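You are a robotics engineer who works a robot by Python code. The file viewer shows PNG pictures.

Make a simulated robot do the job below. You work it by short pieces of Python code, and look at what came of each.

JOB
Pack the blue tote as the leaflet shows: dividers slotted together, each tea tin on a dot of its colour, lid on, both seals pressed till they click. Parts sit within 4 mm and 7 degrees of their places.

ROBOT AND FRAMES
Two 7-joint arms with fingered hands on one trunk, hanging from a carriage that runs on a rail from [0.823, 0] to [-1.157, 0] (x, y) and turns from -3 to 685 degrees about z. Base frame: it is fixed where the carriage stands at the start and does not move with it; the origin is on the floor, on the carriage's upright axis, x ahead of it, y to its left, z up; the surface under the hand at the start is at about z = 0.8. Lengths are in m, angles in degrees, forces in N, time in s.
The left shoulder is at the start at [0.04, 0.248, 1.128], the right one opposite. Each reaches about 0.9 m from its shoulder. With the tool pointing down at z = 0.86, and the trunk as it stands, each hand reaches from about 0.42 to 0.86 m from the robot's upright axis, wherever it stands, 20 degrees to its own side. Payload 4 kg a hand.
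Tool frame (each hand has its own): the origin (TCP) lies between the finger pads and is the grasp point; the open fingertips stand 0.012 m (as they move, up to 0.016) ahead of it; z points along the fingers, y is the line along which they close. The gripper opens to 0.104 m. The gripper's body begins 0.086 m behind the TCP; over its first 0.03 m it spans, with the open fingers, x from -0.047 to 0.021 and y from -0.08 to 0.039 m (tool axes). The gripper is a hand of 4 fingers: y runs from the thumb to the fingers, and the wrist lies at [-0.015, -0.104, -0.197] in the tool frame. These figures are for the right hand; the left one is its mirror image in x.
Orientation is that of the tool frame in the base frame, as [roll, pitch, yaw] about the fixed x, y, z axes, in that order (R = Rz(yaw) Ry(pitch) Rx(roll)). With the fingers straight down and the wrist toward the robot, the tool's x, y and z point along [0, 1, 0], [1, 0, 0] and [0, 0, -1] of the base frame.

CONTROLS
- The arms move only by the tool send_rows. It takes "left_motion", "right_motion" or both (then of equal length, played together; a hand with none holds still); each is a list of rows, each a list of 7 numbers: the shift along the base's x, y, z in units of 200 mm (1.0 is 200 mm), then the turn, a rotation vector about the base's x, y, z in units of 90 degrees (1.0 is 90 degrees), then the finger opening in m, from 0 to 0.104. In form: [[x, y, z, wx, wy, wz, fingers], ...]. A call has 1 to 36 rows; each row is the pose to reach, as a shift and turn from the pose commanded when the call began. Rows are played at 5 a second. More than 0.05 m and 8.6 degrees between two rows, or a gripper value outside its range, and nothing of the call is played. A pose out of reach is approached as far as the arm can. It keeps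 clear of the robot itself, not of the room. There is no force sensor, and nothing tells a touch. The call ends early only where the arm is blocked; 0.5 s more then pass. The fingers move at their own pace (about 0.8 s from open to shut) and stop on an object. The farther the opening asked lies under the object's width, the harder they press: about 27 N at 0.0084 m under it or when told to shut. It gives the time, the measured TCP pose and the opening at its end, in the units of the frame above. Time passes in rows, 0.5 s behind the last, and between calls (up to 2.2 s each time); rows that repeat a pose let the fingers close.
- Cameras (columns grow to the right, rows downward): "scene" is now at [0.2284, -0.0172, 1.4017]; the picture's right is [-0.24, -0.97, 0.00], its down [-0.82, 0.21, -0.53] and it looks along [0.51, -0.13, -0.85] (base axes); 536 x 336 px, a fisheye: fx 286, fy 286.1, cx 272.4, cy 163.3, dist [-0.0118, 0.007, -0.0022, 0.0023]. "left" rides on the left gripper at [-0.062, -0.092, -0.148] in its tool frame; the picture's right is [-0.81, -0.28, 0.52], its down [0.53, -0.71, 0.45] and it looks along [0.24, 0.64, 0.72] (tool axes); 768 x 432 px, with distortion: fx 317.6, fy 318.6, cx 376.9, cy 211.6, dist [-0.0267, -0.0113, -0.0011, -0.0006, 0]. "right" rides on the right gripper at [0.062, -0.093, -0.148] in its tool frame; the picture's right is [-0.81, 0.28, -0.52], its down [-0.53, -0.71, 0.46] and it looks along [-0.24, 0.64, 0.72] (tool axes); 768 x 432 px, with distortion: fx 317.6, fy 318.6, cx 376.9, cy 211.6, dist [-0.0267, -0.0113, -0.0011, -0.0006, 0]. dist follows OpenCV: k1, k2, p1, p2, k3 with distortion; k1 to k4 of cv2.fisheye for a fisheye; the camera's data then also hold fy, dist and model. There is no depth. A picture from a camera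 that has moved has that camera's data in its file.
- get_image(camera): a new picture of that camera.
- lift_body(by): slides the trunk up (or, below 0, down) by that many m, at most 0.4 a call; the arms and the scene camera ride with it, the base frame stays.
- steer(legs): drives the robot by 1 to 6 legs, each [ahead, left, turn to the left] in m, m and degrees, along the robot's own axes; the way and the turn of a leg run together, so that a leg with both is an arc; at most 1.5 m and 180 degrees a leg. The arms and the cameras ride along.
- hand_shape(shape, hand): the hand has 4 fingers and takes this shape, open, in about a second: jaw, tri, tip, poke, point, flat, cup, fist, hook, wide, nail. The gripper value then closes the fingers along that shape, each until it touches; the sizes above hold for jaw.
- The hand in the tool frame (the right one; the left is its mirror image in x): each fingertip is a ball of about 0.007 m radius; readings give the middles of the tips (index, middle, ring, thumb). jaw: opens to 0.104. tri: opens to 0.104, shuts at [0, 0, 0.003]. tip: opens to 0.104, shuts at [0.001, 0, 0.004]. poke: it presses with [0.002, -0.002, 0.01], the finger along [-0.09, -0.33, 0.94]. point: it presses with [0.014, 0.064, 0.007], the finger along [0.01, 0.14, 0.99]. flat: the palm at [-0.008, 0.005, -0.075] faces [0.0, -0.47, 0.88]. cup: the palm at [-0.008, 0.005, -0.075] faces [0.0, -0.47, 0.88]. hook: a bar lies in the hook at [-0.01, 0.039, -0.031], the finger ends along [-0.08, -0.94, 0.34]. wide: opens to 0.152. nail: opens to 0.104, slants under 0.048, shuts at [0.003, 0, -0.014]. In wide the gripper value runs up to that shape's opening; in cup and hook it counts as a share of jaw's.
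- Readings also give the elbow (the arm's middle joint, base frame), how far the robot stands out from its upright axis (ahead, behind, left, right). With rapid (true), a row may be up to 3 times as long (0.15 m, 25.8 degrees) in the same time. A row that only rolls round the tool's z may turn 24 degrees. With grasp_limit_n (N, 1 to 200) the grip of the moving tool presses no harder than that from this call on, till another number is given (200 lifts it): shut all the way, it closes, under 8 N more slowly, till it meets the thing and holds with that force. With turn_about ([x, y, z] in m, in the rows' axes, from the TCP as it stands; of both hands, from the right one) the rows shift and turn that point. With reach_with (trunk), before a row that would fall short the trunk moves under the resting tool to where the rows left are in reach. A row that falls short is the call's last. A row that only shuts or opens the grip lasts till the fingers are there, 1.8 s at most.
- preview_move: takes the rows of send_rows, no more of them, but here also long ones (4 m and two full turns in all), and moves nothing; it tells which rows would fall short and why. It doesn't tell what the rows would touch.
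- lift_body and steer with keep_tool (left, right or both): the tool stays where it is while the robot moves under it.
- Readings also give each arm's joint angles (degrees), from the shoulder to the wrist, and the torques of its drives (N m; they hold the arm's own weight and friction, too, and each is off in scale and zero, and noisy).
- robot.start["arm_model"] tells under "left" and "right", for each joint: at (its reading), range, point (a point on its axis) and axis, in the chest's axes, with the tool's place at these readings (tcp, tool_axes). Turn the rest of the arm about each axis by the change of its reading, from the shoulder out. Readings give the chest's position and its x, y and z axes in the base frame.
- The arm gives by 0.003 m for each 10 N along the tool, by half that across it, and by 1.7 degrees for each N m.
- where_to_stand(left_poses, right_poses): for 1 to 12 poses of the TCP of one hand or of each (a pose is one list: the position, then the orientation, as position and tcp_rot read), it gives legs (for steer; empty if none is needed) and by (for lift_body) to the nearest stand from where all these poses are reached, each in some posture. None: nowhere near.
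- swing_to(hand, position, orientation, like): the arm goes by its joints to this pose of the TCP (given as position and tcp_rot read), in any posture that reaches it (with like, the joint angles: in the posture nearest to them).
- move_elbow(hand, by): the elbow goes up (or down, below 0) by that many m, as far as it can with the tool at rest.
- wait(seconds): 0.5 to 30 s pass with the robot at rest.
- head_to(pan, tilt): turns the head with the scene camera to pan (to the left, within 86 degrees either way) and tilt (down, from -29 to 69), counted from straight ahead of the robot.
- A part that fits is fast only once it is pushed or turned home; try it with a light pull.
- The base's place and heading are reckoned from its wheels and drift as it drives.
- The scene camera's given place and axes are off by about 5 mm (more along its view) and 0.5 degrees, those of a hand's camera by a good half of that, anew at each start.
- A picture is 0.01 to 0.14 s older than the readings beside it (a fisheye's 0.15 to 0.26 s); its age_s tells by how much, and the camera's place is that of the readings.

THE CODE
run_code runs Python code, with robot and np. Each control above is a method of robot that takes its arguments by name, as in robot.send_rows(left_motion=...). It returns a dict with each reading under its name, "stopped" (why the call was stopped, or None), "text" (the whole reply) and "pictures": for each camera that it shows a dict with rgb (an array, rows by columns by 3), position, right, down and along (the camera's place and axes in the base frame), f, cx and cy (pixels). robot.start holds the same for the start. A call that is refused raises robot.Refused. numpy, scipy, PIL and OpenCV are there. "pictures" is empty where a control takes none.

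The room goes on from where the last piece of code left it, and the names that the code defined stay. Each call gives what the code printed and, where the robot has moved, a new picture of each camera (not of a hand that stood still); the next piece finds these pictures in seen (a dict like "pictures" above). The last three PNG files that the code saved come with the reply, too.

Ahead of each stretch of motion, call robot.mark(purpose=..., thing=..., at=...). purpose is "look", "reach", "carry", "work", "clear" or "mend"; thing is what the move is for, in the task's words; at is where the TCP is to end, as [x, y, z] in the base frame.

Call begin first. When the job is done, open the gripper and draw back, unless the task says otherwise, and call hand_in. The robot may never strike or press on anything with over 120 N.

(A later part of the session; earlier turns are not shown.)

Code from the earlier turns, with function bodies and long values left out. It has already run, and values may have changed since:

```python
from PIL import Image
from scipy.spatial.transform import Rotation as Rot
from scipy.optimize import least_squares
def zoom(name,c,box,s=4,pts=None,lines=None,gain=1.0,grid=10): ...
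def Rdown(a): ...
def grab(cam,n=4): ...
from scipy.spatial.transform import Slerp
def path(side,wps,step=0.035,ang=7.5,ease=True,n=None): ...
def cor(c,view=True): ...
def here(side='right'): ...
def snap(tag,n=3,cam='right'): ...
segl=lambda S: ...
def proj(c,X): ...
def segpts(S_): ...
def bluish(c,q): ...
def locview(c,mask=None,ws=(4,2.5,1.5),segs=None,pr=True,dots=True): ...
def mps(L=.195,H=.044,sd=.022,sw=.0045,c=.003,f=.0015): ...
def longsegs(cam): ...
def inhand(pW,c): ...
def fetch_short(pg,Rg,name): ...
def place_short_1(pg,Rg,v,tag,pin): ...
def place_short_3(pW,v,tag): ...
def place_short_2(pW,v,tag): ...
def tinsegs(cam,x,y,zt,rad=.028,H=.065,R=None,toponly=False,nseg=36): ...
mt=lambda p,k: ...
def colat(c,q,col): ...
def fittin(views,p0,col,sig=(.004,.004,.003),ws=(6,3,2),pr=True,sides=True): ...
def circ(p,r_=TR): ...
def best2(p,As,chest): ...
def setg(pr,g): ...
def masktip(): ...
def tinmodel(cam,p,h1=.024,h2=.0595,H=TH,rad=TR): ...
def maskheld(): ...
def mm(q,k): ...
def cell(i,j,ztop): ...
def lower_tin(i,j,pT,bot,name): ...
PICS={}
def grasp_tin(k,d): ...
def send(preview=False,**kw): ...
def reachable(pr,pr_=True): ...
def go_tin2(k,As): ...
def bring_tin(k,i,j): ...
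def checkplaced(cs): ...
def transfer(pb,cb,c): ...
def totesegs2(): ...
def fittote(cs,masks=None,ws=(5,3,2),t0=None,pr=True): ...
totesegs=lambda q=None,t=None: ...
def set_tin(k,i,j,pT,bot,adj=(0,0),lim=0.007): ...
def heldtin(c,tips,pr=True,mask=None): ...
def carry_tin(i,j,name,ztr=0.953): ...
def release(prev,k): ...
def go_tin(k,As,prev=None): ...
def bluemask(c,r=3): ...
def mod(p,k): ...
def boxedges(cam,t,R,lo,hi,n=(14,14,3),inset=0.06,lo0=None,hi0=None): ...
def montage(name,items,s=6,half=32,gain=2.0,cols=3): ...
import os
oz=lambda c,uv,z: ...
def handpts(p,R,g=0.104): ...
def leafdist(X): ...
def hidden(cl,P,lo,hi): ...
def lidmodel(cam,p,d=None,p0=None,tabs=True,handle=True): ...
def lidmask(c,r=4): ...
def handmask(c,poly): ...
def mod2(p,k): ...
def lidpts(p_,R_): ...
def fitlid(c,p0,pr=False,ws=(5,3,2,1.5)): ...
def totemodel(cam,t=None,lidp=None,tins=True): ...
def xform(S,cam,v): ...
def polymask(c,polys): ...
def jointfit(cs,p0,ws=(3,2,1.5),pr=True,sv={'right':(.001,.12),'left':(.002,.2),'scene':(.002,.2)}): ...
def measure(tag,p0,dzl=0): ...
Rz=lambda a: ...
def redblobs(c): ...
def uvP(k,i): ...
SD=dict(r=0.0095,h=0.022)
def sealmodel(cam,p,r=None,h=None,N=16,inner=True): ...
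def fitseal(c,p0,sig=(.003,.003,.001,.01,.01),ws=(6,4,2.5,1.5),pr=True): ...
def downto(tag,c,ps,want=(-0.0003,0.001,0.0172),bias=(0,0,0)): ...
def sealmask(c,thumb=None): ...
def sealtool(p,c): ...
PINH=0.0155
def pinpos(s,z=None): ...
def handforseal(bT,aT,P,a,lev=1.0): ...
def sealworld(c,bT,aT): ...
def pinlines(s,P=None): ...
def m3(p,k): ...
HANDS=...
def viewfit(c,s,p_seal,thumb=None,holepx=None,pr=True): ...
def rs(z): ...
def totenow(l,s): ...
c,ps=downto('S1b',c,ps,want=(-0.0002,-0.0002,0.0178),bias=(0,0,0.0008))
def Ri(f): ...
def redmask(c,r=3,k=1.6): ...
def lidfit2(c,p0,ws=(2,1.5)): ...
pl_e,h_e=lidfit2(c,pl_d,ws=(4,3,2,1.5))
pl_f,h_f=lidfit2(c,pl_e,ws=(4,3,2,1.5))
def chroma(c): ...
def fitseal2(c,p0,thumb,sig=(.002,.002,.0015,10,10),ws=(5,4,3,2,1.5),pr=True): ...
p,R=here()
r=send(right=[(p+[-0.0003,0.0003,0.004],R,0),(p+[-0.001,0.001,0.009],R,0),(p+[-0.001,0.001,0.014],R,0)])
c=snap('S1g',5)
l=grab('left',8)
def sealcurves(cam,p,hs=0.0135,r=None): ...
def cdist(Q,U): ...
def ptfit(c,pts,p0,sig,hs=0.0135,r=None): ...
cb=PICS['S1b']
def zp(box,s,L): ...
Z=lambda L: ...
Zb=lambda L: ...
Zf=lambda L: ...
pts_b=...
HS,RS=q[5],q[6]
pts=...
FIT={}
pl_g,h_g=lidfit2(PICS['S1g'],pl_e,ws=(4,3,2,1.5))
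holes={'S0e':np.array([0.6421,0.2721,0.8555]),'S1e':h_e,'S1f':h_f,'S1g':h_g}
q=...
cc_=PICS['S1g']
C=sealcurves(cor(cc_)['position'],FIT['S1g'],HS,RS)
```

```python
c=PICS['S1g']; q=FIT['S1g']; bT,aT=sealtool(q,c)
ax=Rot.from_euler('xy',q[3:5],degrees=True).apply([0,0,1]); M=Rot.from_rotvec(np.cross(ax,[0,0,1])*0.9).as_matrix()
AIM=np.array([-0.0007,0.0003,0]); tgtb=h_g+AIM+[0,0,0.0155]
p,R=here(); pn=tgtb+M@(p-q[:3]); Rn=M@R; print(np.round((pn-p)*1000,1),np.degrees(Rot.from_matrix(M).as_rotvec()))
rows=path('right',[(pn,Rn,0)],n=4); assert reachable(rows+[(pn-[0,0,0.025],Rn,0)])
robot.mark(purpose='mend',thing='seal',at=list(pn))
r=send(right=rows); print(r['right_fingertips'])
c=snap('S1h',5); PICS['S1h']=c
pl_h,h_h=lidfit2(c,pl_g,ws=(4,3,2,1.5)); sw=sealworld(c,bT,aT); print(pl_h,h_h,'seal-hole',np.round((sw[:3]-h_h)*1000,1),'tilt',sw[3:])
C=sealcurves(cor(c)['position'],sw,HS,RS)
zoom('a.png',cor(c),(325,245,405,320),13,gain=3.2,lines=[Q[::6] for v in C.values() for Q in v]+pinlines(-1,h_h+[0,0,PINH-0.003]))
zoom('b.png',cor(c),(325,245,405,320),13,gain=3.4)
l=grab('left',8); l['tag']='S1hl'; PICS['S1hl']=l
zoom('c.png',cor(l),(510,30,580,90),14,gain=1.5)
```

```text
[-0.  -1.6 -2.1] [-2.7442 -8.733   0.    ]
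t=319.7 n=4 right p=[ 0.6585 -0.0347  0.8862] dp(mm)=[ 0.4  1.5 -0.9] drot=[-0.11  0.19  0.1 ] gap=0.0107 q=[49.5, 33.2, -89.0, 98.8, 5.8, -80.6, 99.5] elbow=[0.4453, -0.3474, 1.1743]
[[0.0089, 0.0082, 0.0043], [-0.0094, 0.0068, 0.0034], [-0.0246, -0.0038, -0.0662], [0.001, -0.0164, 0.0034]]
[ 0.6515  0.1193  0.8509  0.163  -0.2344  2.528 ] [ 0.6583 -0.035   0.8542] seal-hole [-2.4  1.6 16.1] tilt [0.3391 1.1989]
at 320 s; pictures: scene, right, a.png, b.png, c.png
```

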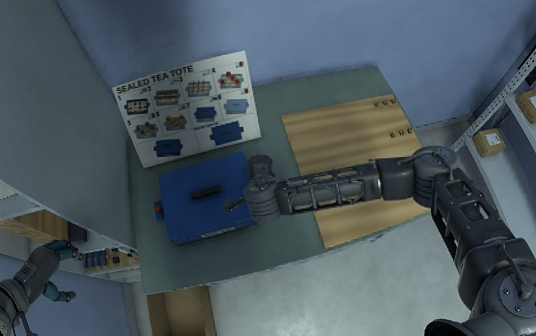

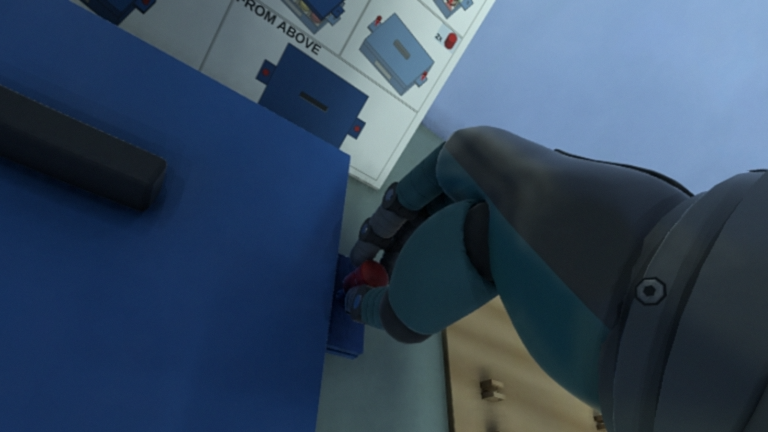

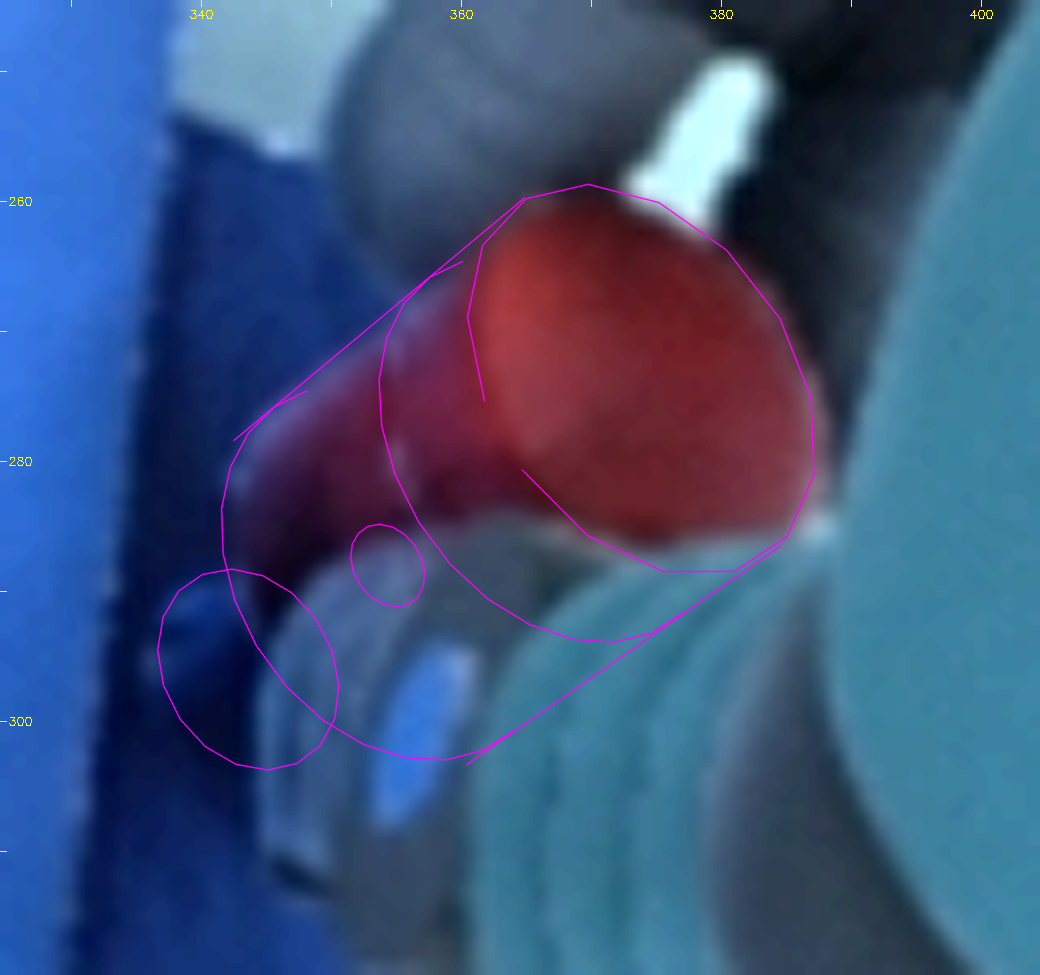

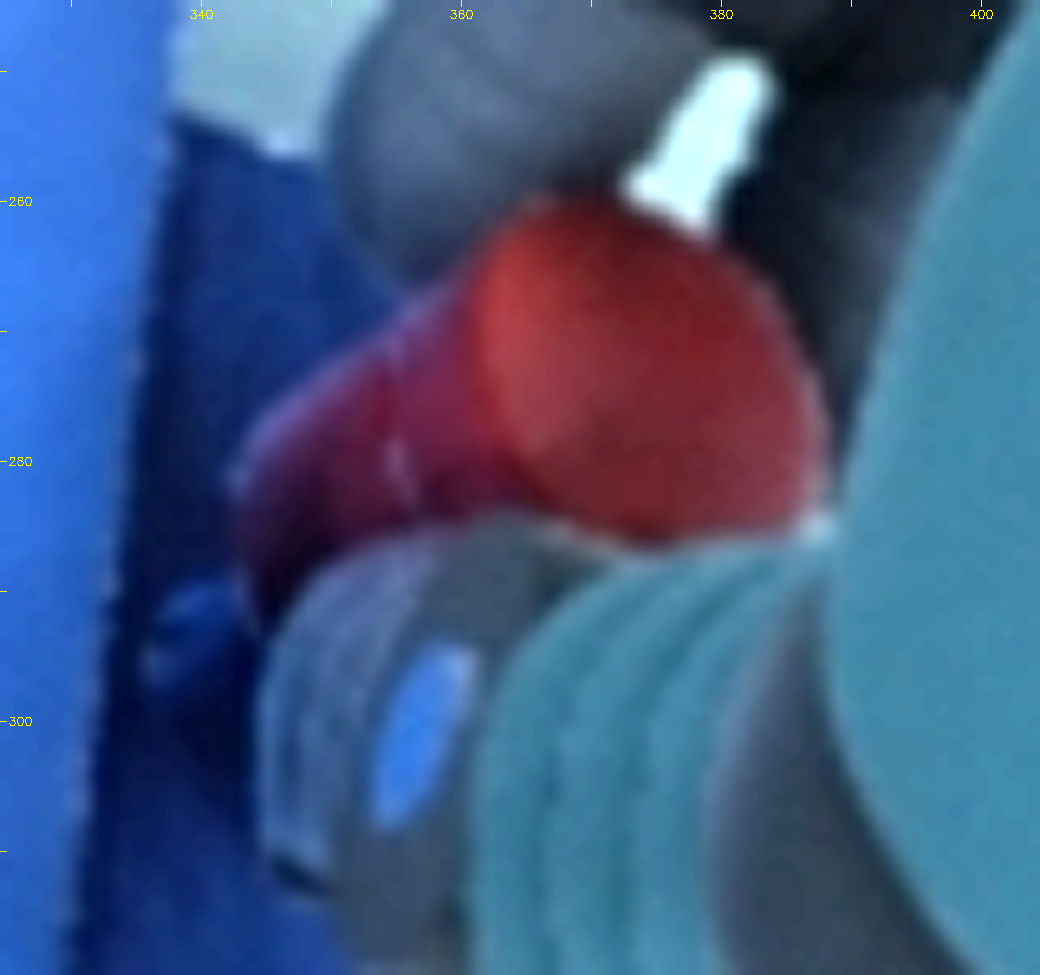

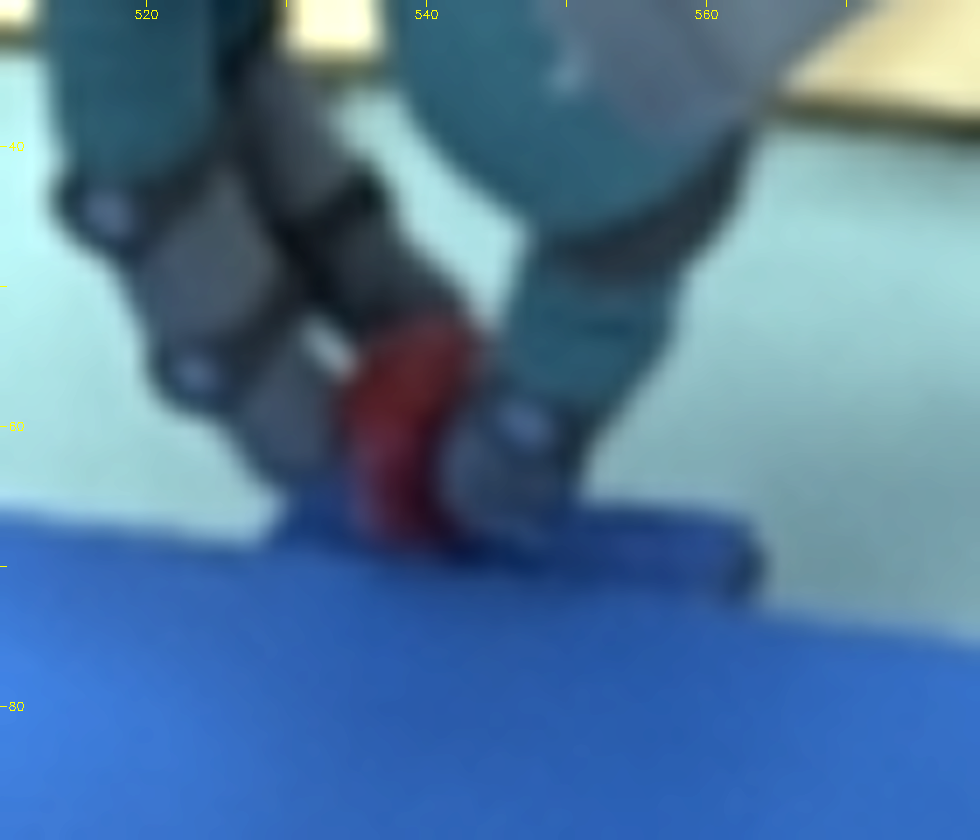

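```python
q=ptfit(c,dict(top=Z([(490,232),(540,200),(600,193),(660,208),(735,258),(790,325),(822,410),(829,470),(812,525),(470,300),(472,370),(505,450),(550,500)]),base=Z([(240,455),(226,500),(232,570),(250,625)]),seam=Z([(397,345),(392,400),(397,460),(413,510)]),side=Z([(270,410),(330,365),(400,315),(450,275)])),sw,[.001,.001,.001,5,5],hs=HS,r=RS)
b,a=sealtool(q,c); print(np.round(b*1000,1),np.round((b+a*.0135)*1000,1),q[3:],np.round((q[:3]-h_h)*1000,1)); bT,aT=b,a
p,R=here(); d_=np.array([0.0015,-0.0003,-0.0025])
r=send(right=[(p+d_*.5,R,0),(p+d_,R,0)]); print(r['right_fingertips'])
c=snap('S1i',5); PICS['S1i']=c
pl_i,h_i=lidfit2(c,pl_h,ws=(4,3,2,1.5)); sw=sealworld(c,bT,aT); print(pl_i,h_i,'seal-hole',np.round((sw[:3]-h_i)*1000,1),'tilt',sw[3:])
C=sealcurves(cor(c)['position'],sw,HS,RS)
zoom('a.png',cor(c),(325,245,405,320),13,gain=3.2,lines=[Q[::6] for v in C.values() for Q in v]+pinlines(-1,h_i+[0,0,PINH-0.003]))
zoom('b.png',cor(c),(120,100,400,400),4,gain=2.4,lines=segl(lidmodel(cor(c)['position'],pl_i)))
```

```text
rms px 0.32 sd [0.41 0.28 0.48 0.4  0.63]
[ 0.9 -4.4 15. ] [ 0.5 -2.3  1.6] [0.2082 0.1711] [-2.7  1.6 16.7]
t=320.4 n=2 right p=[ 0.6598 -0.0374  0.885 ] dp(mm)=[ 0.2 -0.9  0.4] drot=[-0.29  0.32 -0.11] gap=0.0107 q=[49.4, 33.1, -89.0, 98.2, 5.7, -80.1, 99.5] elbow=[0.4453, -0.3474, 1.1743]
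[[0.0089, 0.0082, 0.0043], [-0.0094, 0.0068, 0.0034], [-0.0246, -0.0038, -0.0662], [0.001, -0.0164, 0.0034]]
[ 0.6531  0.1175  0.8512  0.1019 -0.1861  2.6021] [ 0.6601 -0.0367  0.8547] seal-hole [-0.5  0.5 13.2] tilt [0.1327 0.1933]
at 320 s; pictures: scene, a.png, b.png
```

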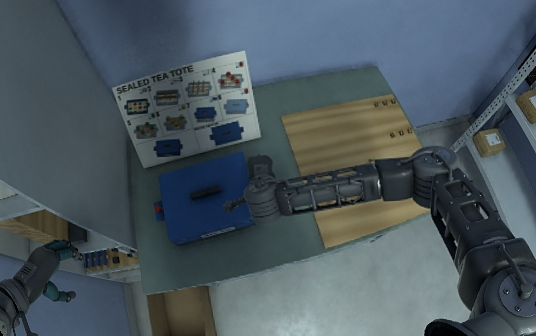

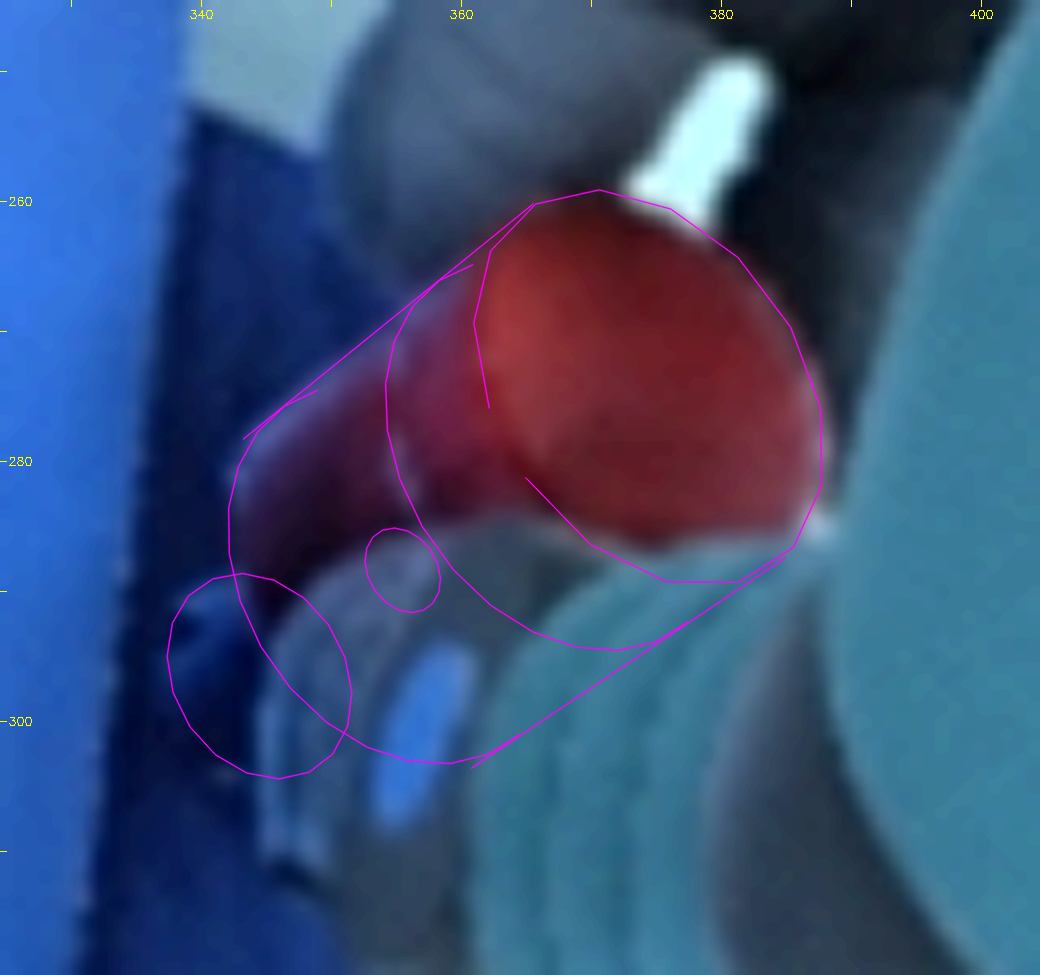

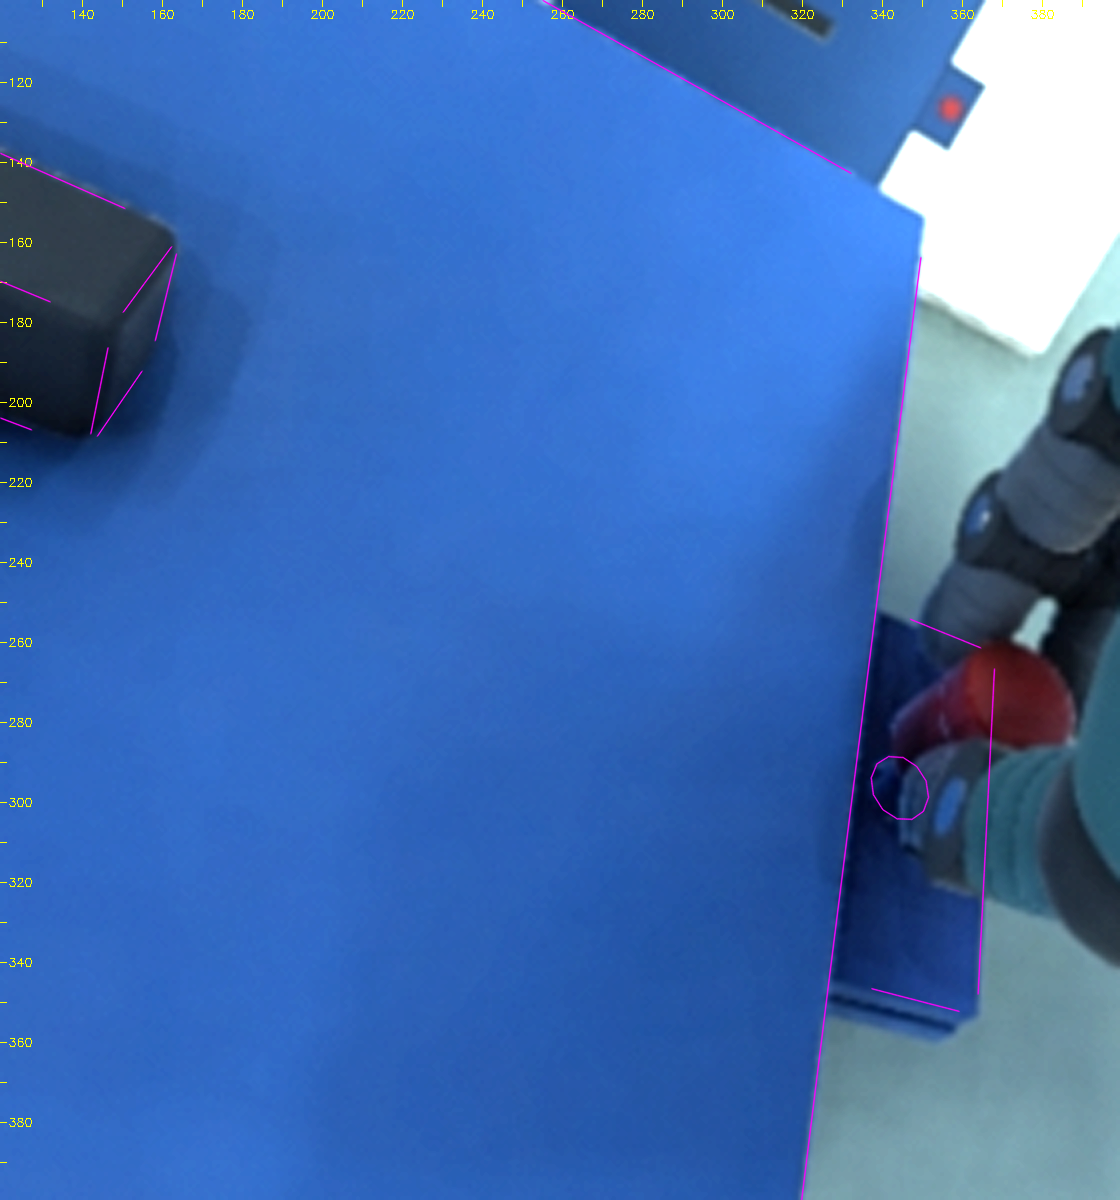

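```python
p,R=here(); d_=np.array([-0.0002,0.0001,0])
robot.mark(purpose='carry',thing='seal',at=list(p-[0,0,0.0125]))
r=send(right=[(p+d_+[0,0,-z],R,0) for z in (0.002,0.0045,0.0065)]); print(r['right_fingertips'],r['right_joint torques'])
c=snap('S1j',5); PICS['S1j']=c
pl_j,h_j=lidfit2(c,pl_i,ws=(4,3,2,1.5)); sw=sealworld(c,bT,aT); print(pl_j,h_j,'seal-hole',np.round((sw[:3]-h_j)*1000,1),'tilt',sw[3:])
C=sealcurves(cor(c)['position'],sw,HS,RS)
zoom('a.png',cor(c),(325,245,405,320),13,gain=3.2,lines=[Q[::6] for v in C.values() for Q in v]+pinlines(-1,h_j+[0,0,PINH-0.003]))
```

```text
t=321.5 n=3 right p=[ 0.659  -0.0357  0.8772] dp(mm)=[-0.4  0.7 -0.9] drot=[-0.29  0.32 -0.11] gap=0.0109 q=[49.0, 32.7, -89.1, 97.5, 5.3, -79.7, 99.7] elbow=[0.4404, -0.3473, 1.1709]
[[0.0085, 0.0078, 0.0034], [-0.0082, 0.009, 0.0025], [-0.0246, -0.0038, -0.0662], [-0.0011, -0.0162, 0.0027]] [14.83, 1.33, 9.46, 2.34, -0.81, -0.12, 0.12]
[ 0.6518  0.118   0.8526  0.0294 -0.2294  2.6413] [ 0.6589 -0.0363  0.8563] seal-hole [-2.6  1.2  8.4] tilt [0.0738 0.3295]
at 321 s; pictures: scene, right, a.png
```

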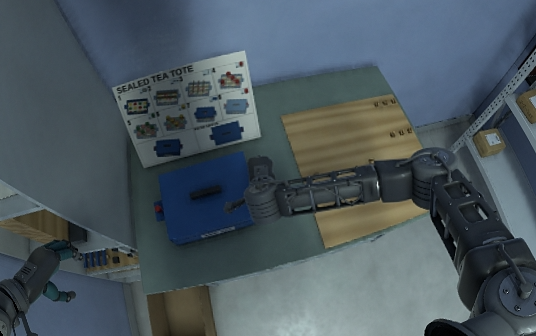

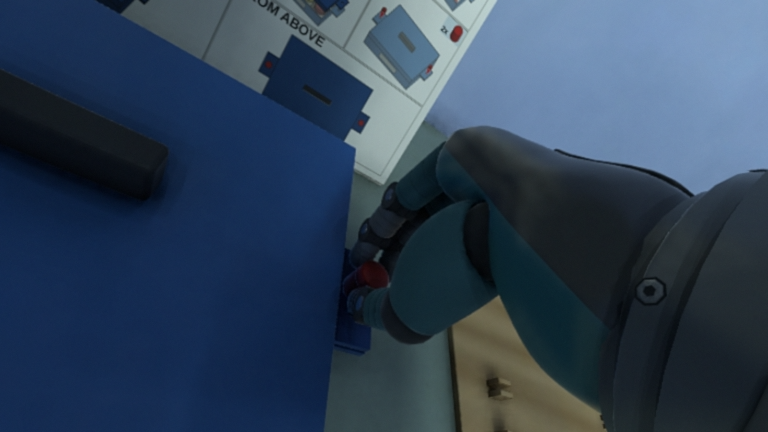

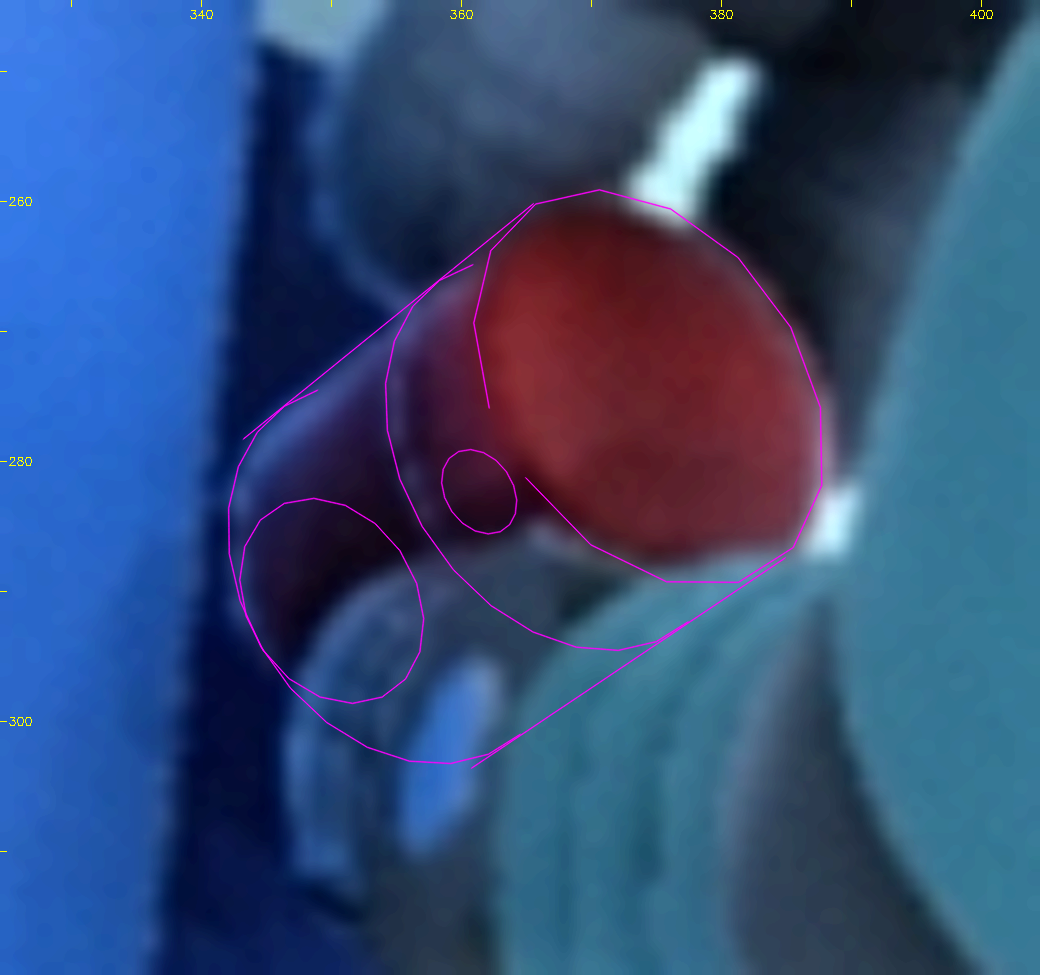

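```python
p,R=here(); d_=np.array([0.0003,-0.0002,0])
r=send(right=[(p+d_+[0,0,-z],R,0) for z in (0.002,0.004)]); print(r['right_fingertips'],r['right_joint torques'])
c=snap('S1k',5); PICS['S1k']=c
pl_k,h_k=lidfit2(c,pl_j,ws=(4,3,2,1.5)); sw=sealworld(c,bT,aT); print(pl_k,h_k,'seal-hole',np.round((sw[:3]-h_k)*1000,1),'tilt',sw[3:])
C=sealcurves(cor(c)['position'],sw,HS,RS)
zoom('a.png',cor(c),(325,245,405,320),13,gain=3.2,lines=[Q[::6] for v in C.values() for Q in v]+pinlines(-1,h_k+[0,0,PINH-0.003]))
```

```text
t=322.3 n=2 right p=[ 0.6594 -0.034   0.8738] dp(mm)=[-0.3  2.6 -0.3] drot=[-0.19  0.3  -0.01] gap=0.01 q=[48.7, 32.5, -89.2, 96.9, 5.1, -79.3, 99.9] elbow=[0.4428, -0.3433, 1.1712]
[[0.0081, 0.0081, 0.0038], [-0.008, 0.0078, 0.0031], [-0.0246, -0.0038, -0.0662], [-0.0011, -0.0162, 0.0027]] [15.27, 1.66, 9.12, 2.15, -0.85, -0.2, 0.07]
[ 0.6524  0.119   0.8517 -0.0255 -0.1521  2.62  ] [ 0.6594 -0.0353  0.8555] seal-hole [-2.   1.2  4.2] tilt [0.0964 0.3736]
at 322 s; pictures: scene, right, a.png
```

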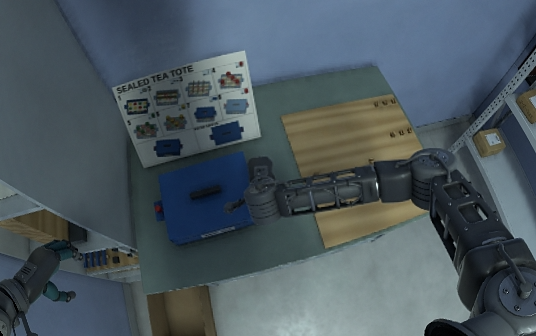

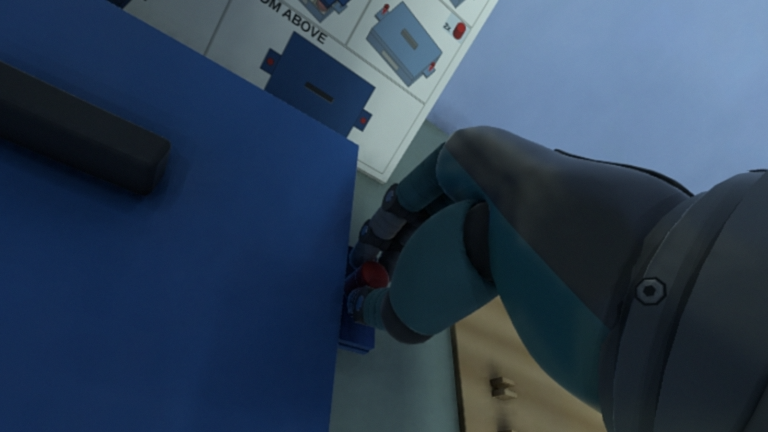

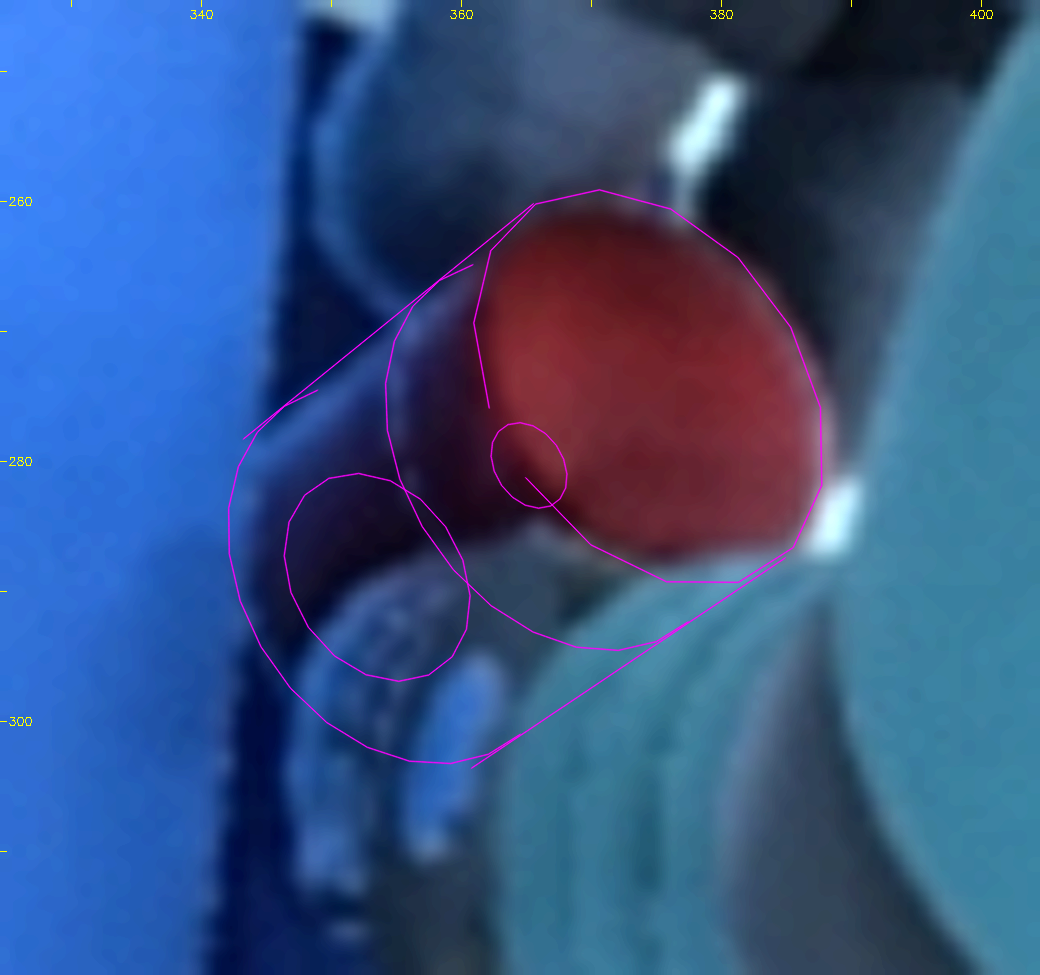

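```python
p,R=here()
robot.mark(purpose='work',thing='seal',at=list(p-[0,0,0.003]))
r=send(right=[(p+[0,0,-z],R,0) for z in (0.002,0.005,0.008,0.0105)],grasp_limit_n=24); print(r['right_fingertips'],r['right_joint torques'])
c=snap('S1l',5); PICS['S1l']=c
pl_l,h_l=lidfit2(c,pl_k,ws=(4,3,2,1.5)); sw=sealworld(c,bT,aT); print(pl_l,h_l,'seal-hole (if no slip)',np.round((sw[:3]-h_l)*1000,1))
C=sealcurves(cor(c)['position'],np.r_[h_l,0,0],HS,RS)
zoom('a.png',cor(c),(325,245,405,320),13,gain=3.2,lines=[Q[::6] for v in C.values() for Q in v])
ims=[zoom('_t.png',cor(PICS[k]),(320,235,400,370),6,gain=3) for k in('S1j','S1k','S1l')]; Image.fromarray(np.hstack(ims)).save('b.png'); os.remove('_t.png')
```

```text
t=323.5 n=4 right p=[ 0.6605 -0.0359  0.8718] dp(mm)=[0.8 0.7 8.2] drot=[ 0.12  0.35 -0.01] gap=0.0083 q=[48.3, 32.2, -89.0, 96.2, 4.7, -78.8, 100.0] elbow=[0.4437, -0.3437, 1.1699]
[[0.0089, 0.0062, 0.0027], [-0.007, 0.0079, 0.0025], [-0.0246, -0.0038, -0.0662], [-0.0014, -0.0168, 0.0022]] [9.79, 2.26, 4.72, -0.1, 0.07, 0.82, 0.09]
[ 0.6527  0.1179  0.8517 -0.0647 -0.1615  2.6971] [ 0.6599 -0.0364  0.8556] seal-hole (if no slip) [-1.7  0.9  0.8]
at 324 s; pictures: scene, right, a.png, b.png
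```

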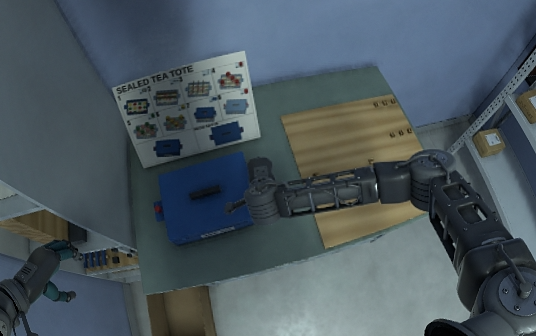

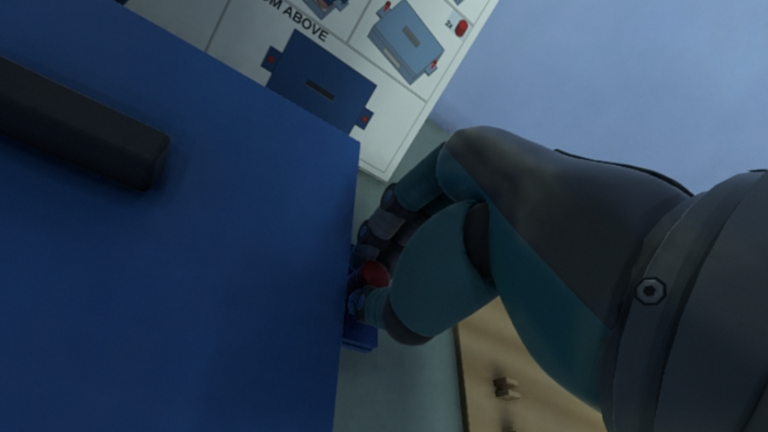

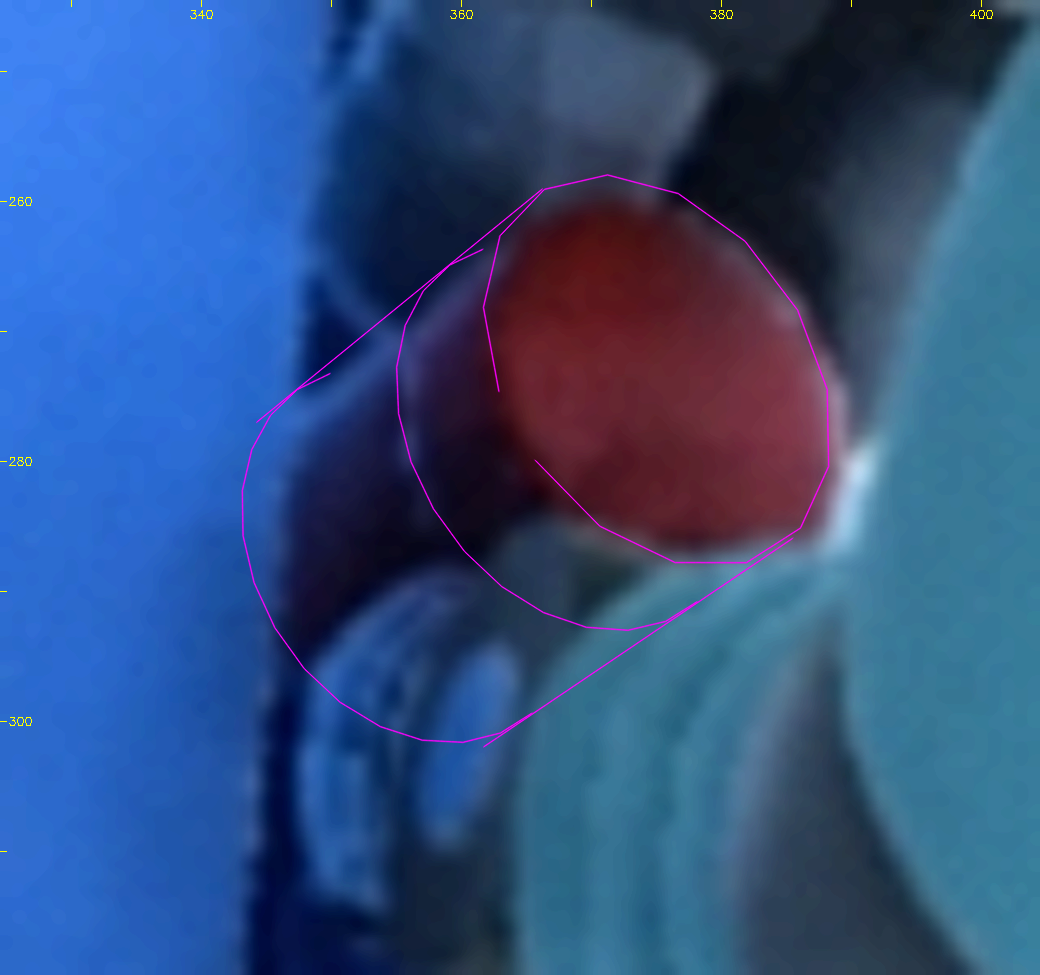

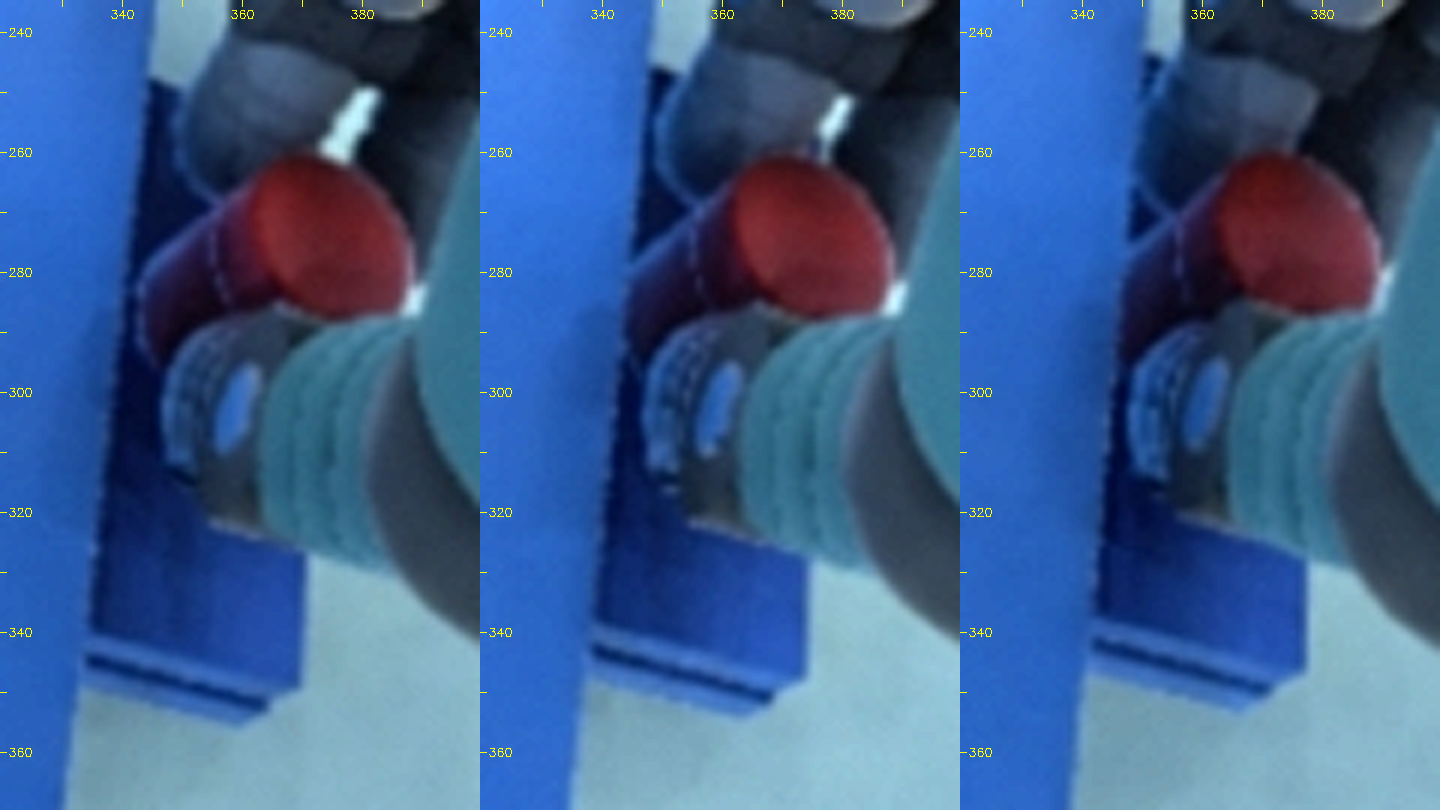

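```python
p,R=here()
robot.mark(purpose='work',thing='seal',at=list(p+[0,0,0.0135]))
r=send(right=[(p+[0,0,z],R,0) for z in (0.005,0.0085,0.011,0.0138)],grasp_limit_n=4); print(r['right_fingertips'],r['right_joint torques'])
c=snap('S1m',5); PICS['S1m']=c
pl_m,h_m=lidfit2(c,pl_l,ws=(4,3,2,1.5)); print(pl_m,h_m)
C=sealcurves(cor(c)['position'],np.r_[h_m,0,0],HS,RS)
zoom('a.png',cor(c),(325,245,405,320),13,gain=3.2,lines=[Q[::6] for v in C.values() for Q in v])
ims=[zoom('_t.png',cor(PICS[k]),(320,235,400,370),6,gain=3) for k in('S1k','S1l','S1m')]; Image.fromarray(np.hstack(ims)).save('b.png'); os.remove('_t.png')
```

```text
t=324.8 n=4 right p=[ 0.6584 -0.0353  0.8748] dp(mm)=[-1.3  1.3 -2.6] drot=[-0.27  0.42  0.09] gap=0.0087 q=[48.3, 32.7, -88.7, 97.1, 4.9, -79.4, 99.5] elbow=[0.4403, -0.3472, 1.1678]
[[0.0091, 0.0102, 0.0037], [-0.0097, 0.0092, 0.0039], [-0.025, -0.0033, -0.0647], [-0.0008, -0.017, 0.0023]] [17.23, 2.08, 10.41, 3.24, -1.03, -0.75, 0.02]
[ 0.6522  0.1184  0.8514 -0.0271 -0.199   2.6528] [ 0.6594 -0.0358  0.8553]
at 325 s; pictures: scene, right, a.png, b.png
```

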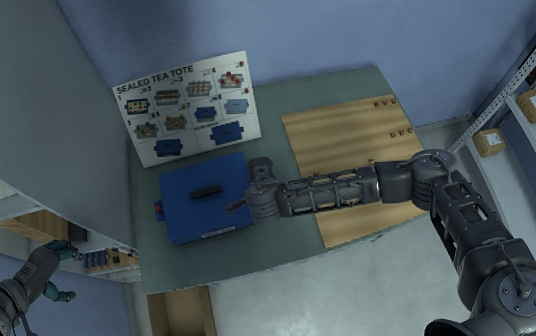

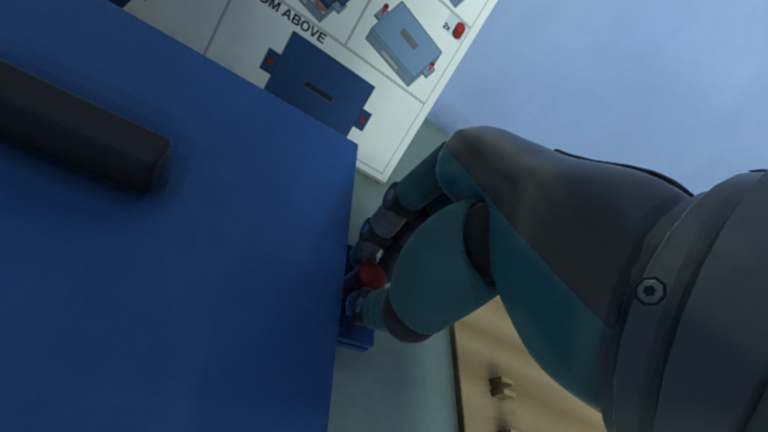

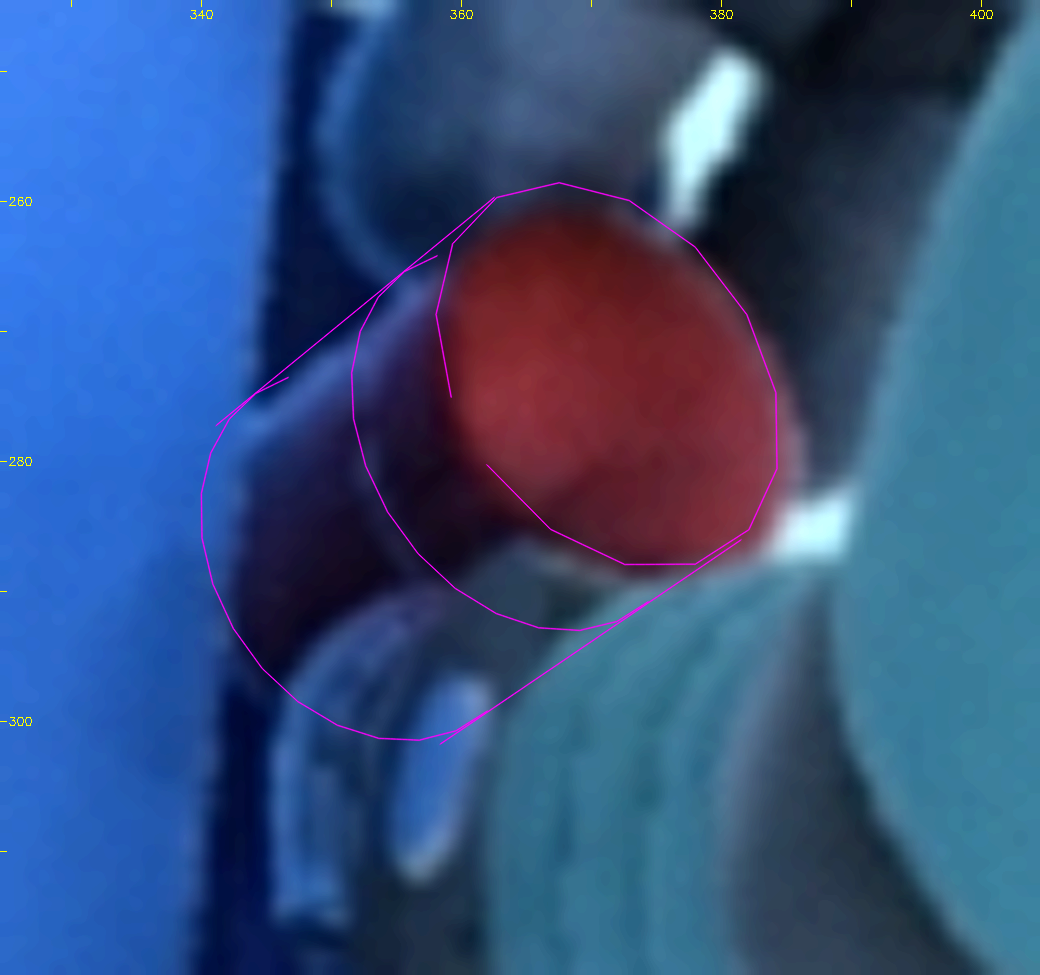

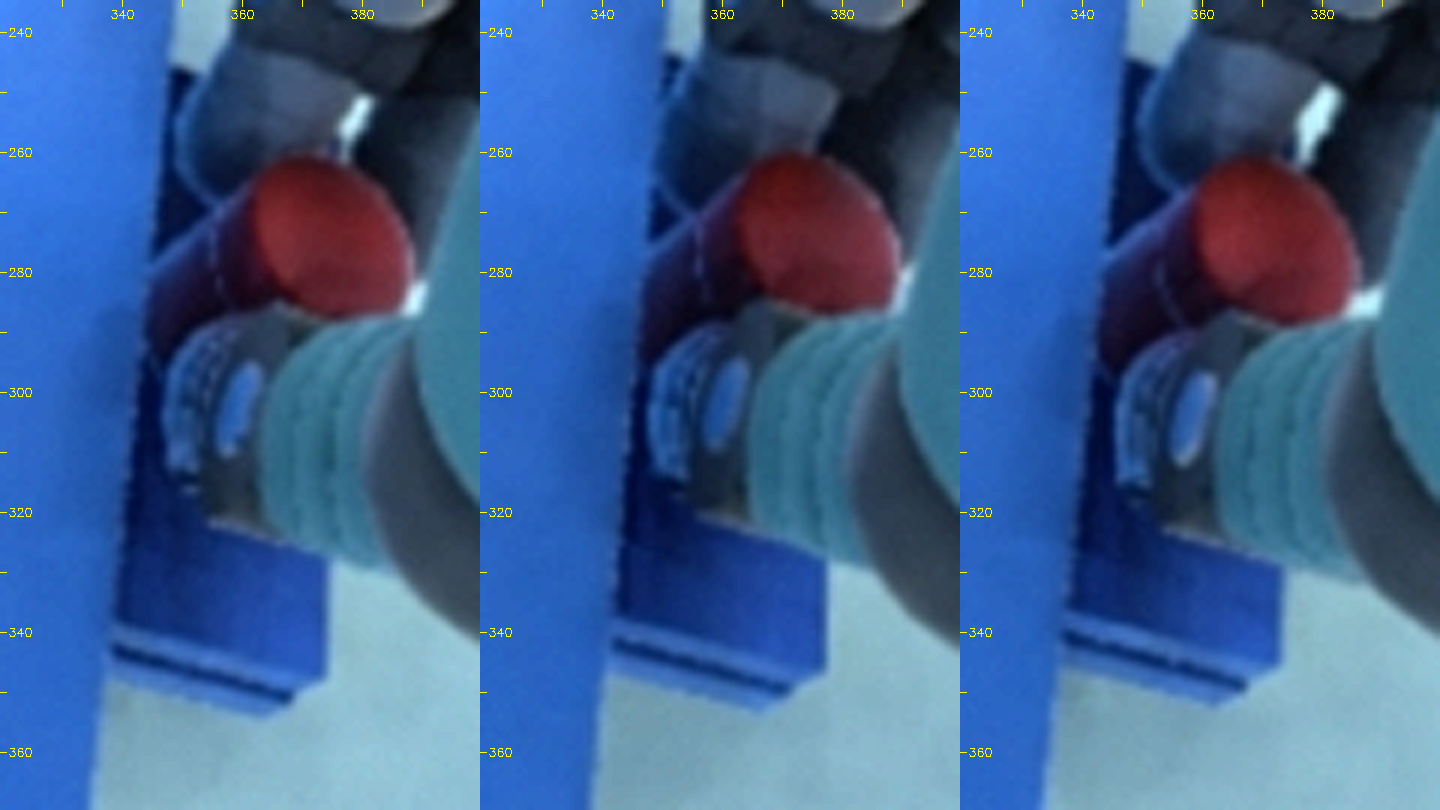

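```python
p,R=here()
robot.mark(purpose='clear',thing='seal',at=list(p+[0,0,0.04]))
R2=Slerp([0,1],Rot.from_matrix([R,Rdown(-9.5)]))
rows=[(p+[0,0,-0.003],R,0),(p+[0,0,-0.002],R,0.031),(p+[0,0,0.006],R,0.031),(p+[0,-0.001,0.022],R2(.3).as_matrix(),0.031),(p+[-0.002,-0.004,0.040],R2(.8).as_matrix(),0.031)]
r=send(right=rows,grasp_limit_n=15); print(r['right_fingertips'])
c=snap('S1n',5); PICS['S1n']=c
HANDS_old=HANDS; HANDS=[(355,240),(365,205),(385,165),(450,120),(768,100),(768,432),(600,432),(505,312),(440,358),(410,360),(378,350),(345,342),(337,320),(340,298),(385,296),(388,268),(360,255)]
pl_n,h_n=lidfit2(c,pl_m,ws=(4,3,2,1.5)); print(pl_n,h_n)
C=sealcurves(cor(c)['position'],np.r_[h_n,0,0],HS,RS)
zoom('a.png',cor(c),(280,230,380,360),9,gain=2.6,lines=[Q[::6] for v in C.values() for Q in v]+segl(lidmodel(cor(c)['position'],pl_n)))
zoom('b.png',cor(c),(280,230,380,360),9,gain=2.6)
```

```text
t=326.3 n=5 right p=[ 0.6555 -0.0392  0.9176] dp(mm)=[-2.2  1.4  0.2] drot=[-0.34  0.07  0.  ] gap=0.031 q=[51.8, 36.3, -84.5, 102.8, 16.9, -81.2, 93.8] elbow=[0.4501, -0.3665, 1.1868]
[[0.0088, 0.0226, 0.0037], [-0.0082, 0.0228, 0.0031], [-0.0248, -0.0073, -0.0564], [0.0005, -0.0238, 0.0035]]
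[ 0.6517  0.1186  0.8527  0.0728 -0.2331  2.5387] [ 0.6585 -0.0357  0.8563]
at 326 s; pictures: scene, right, a.png, b.png
```

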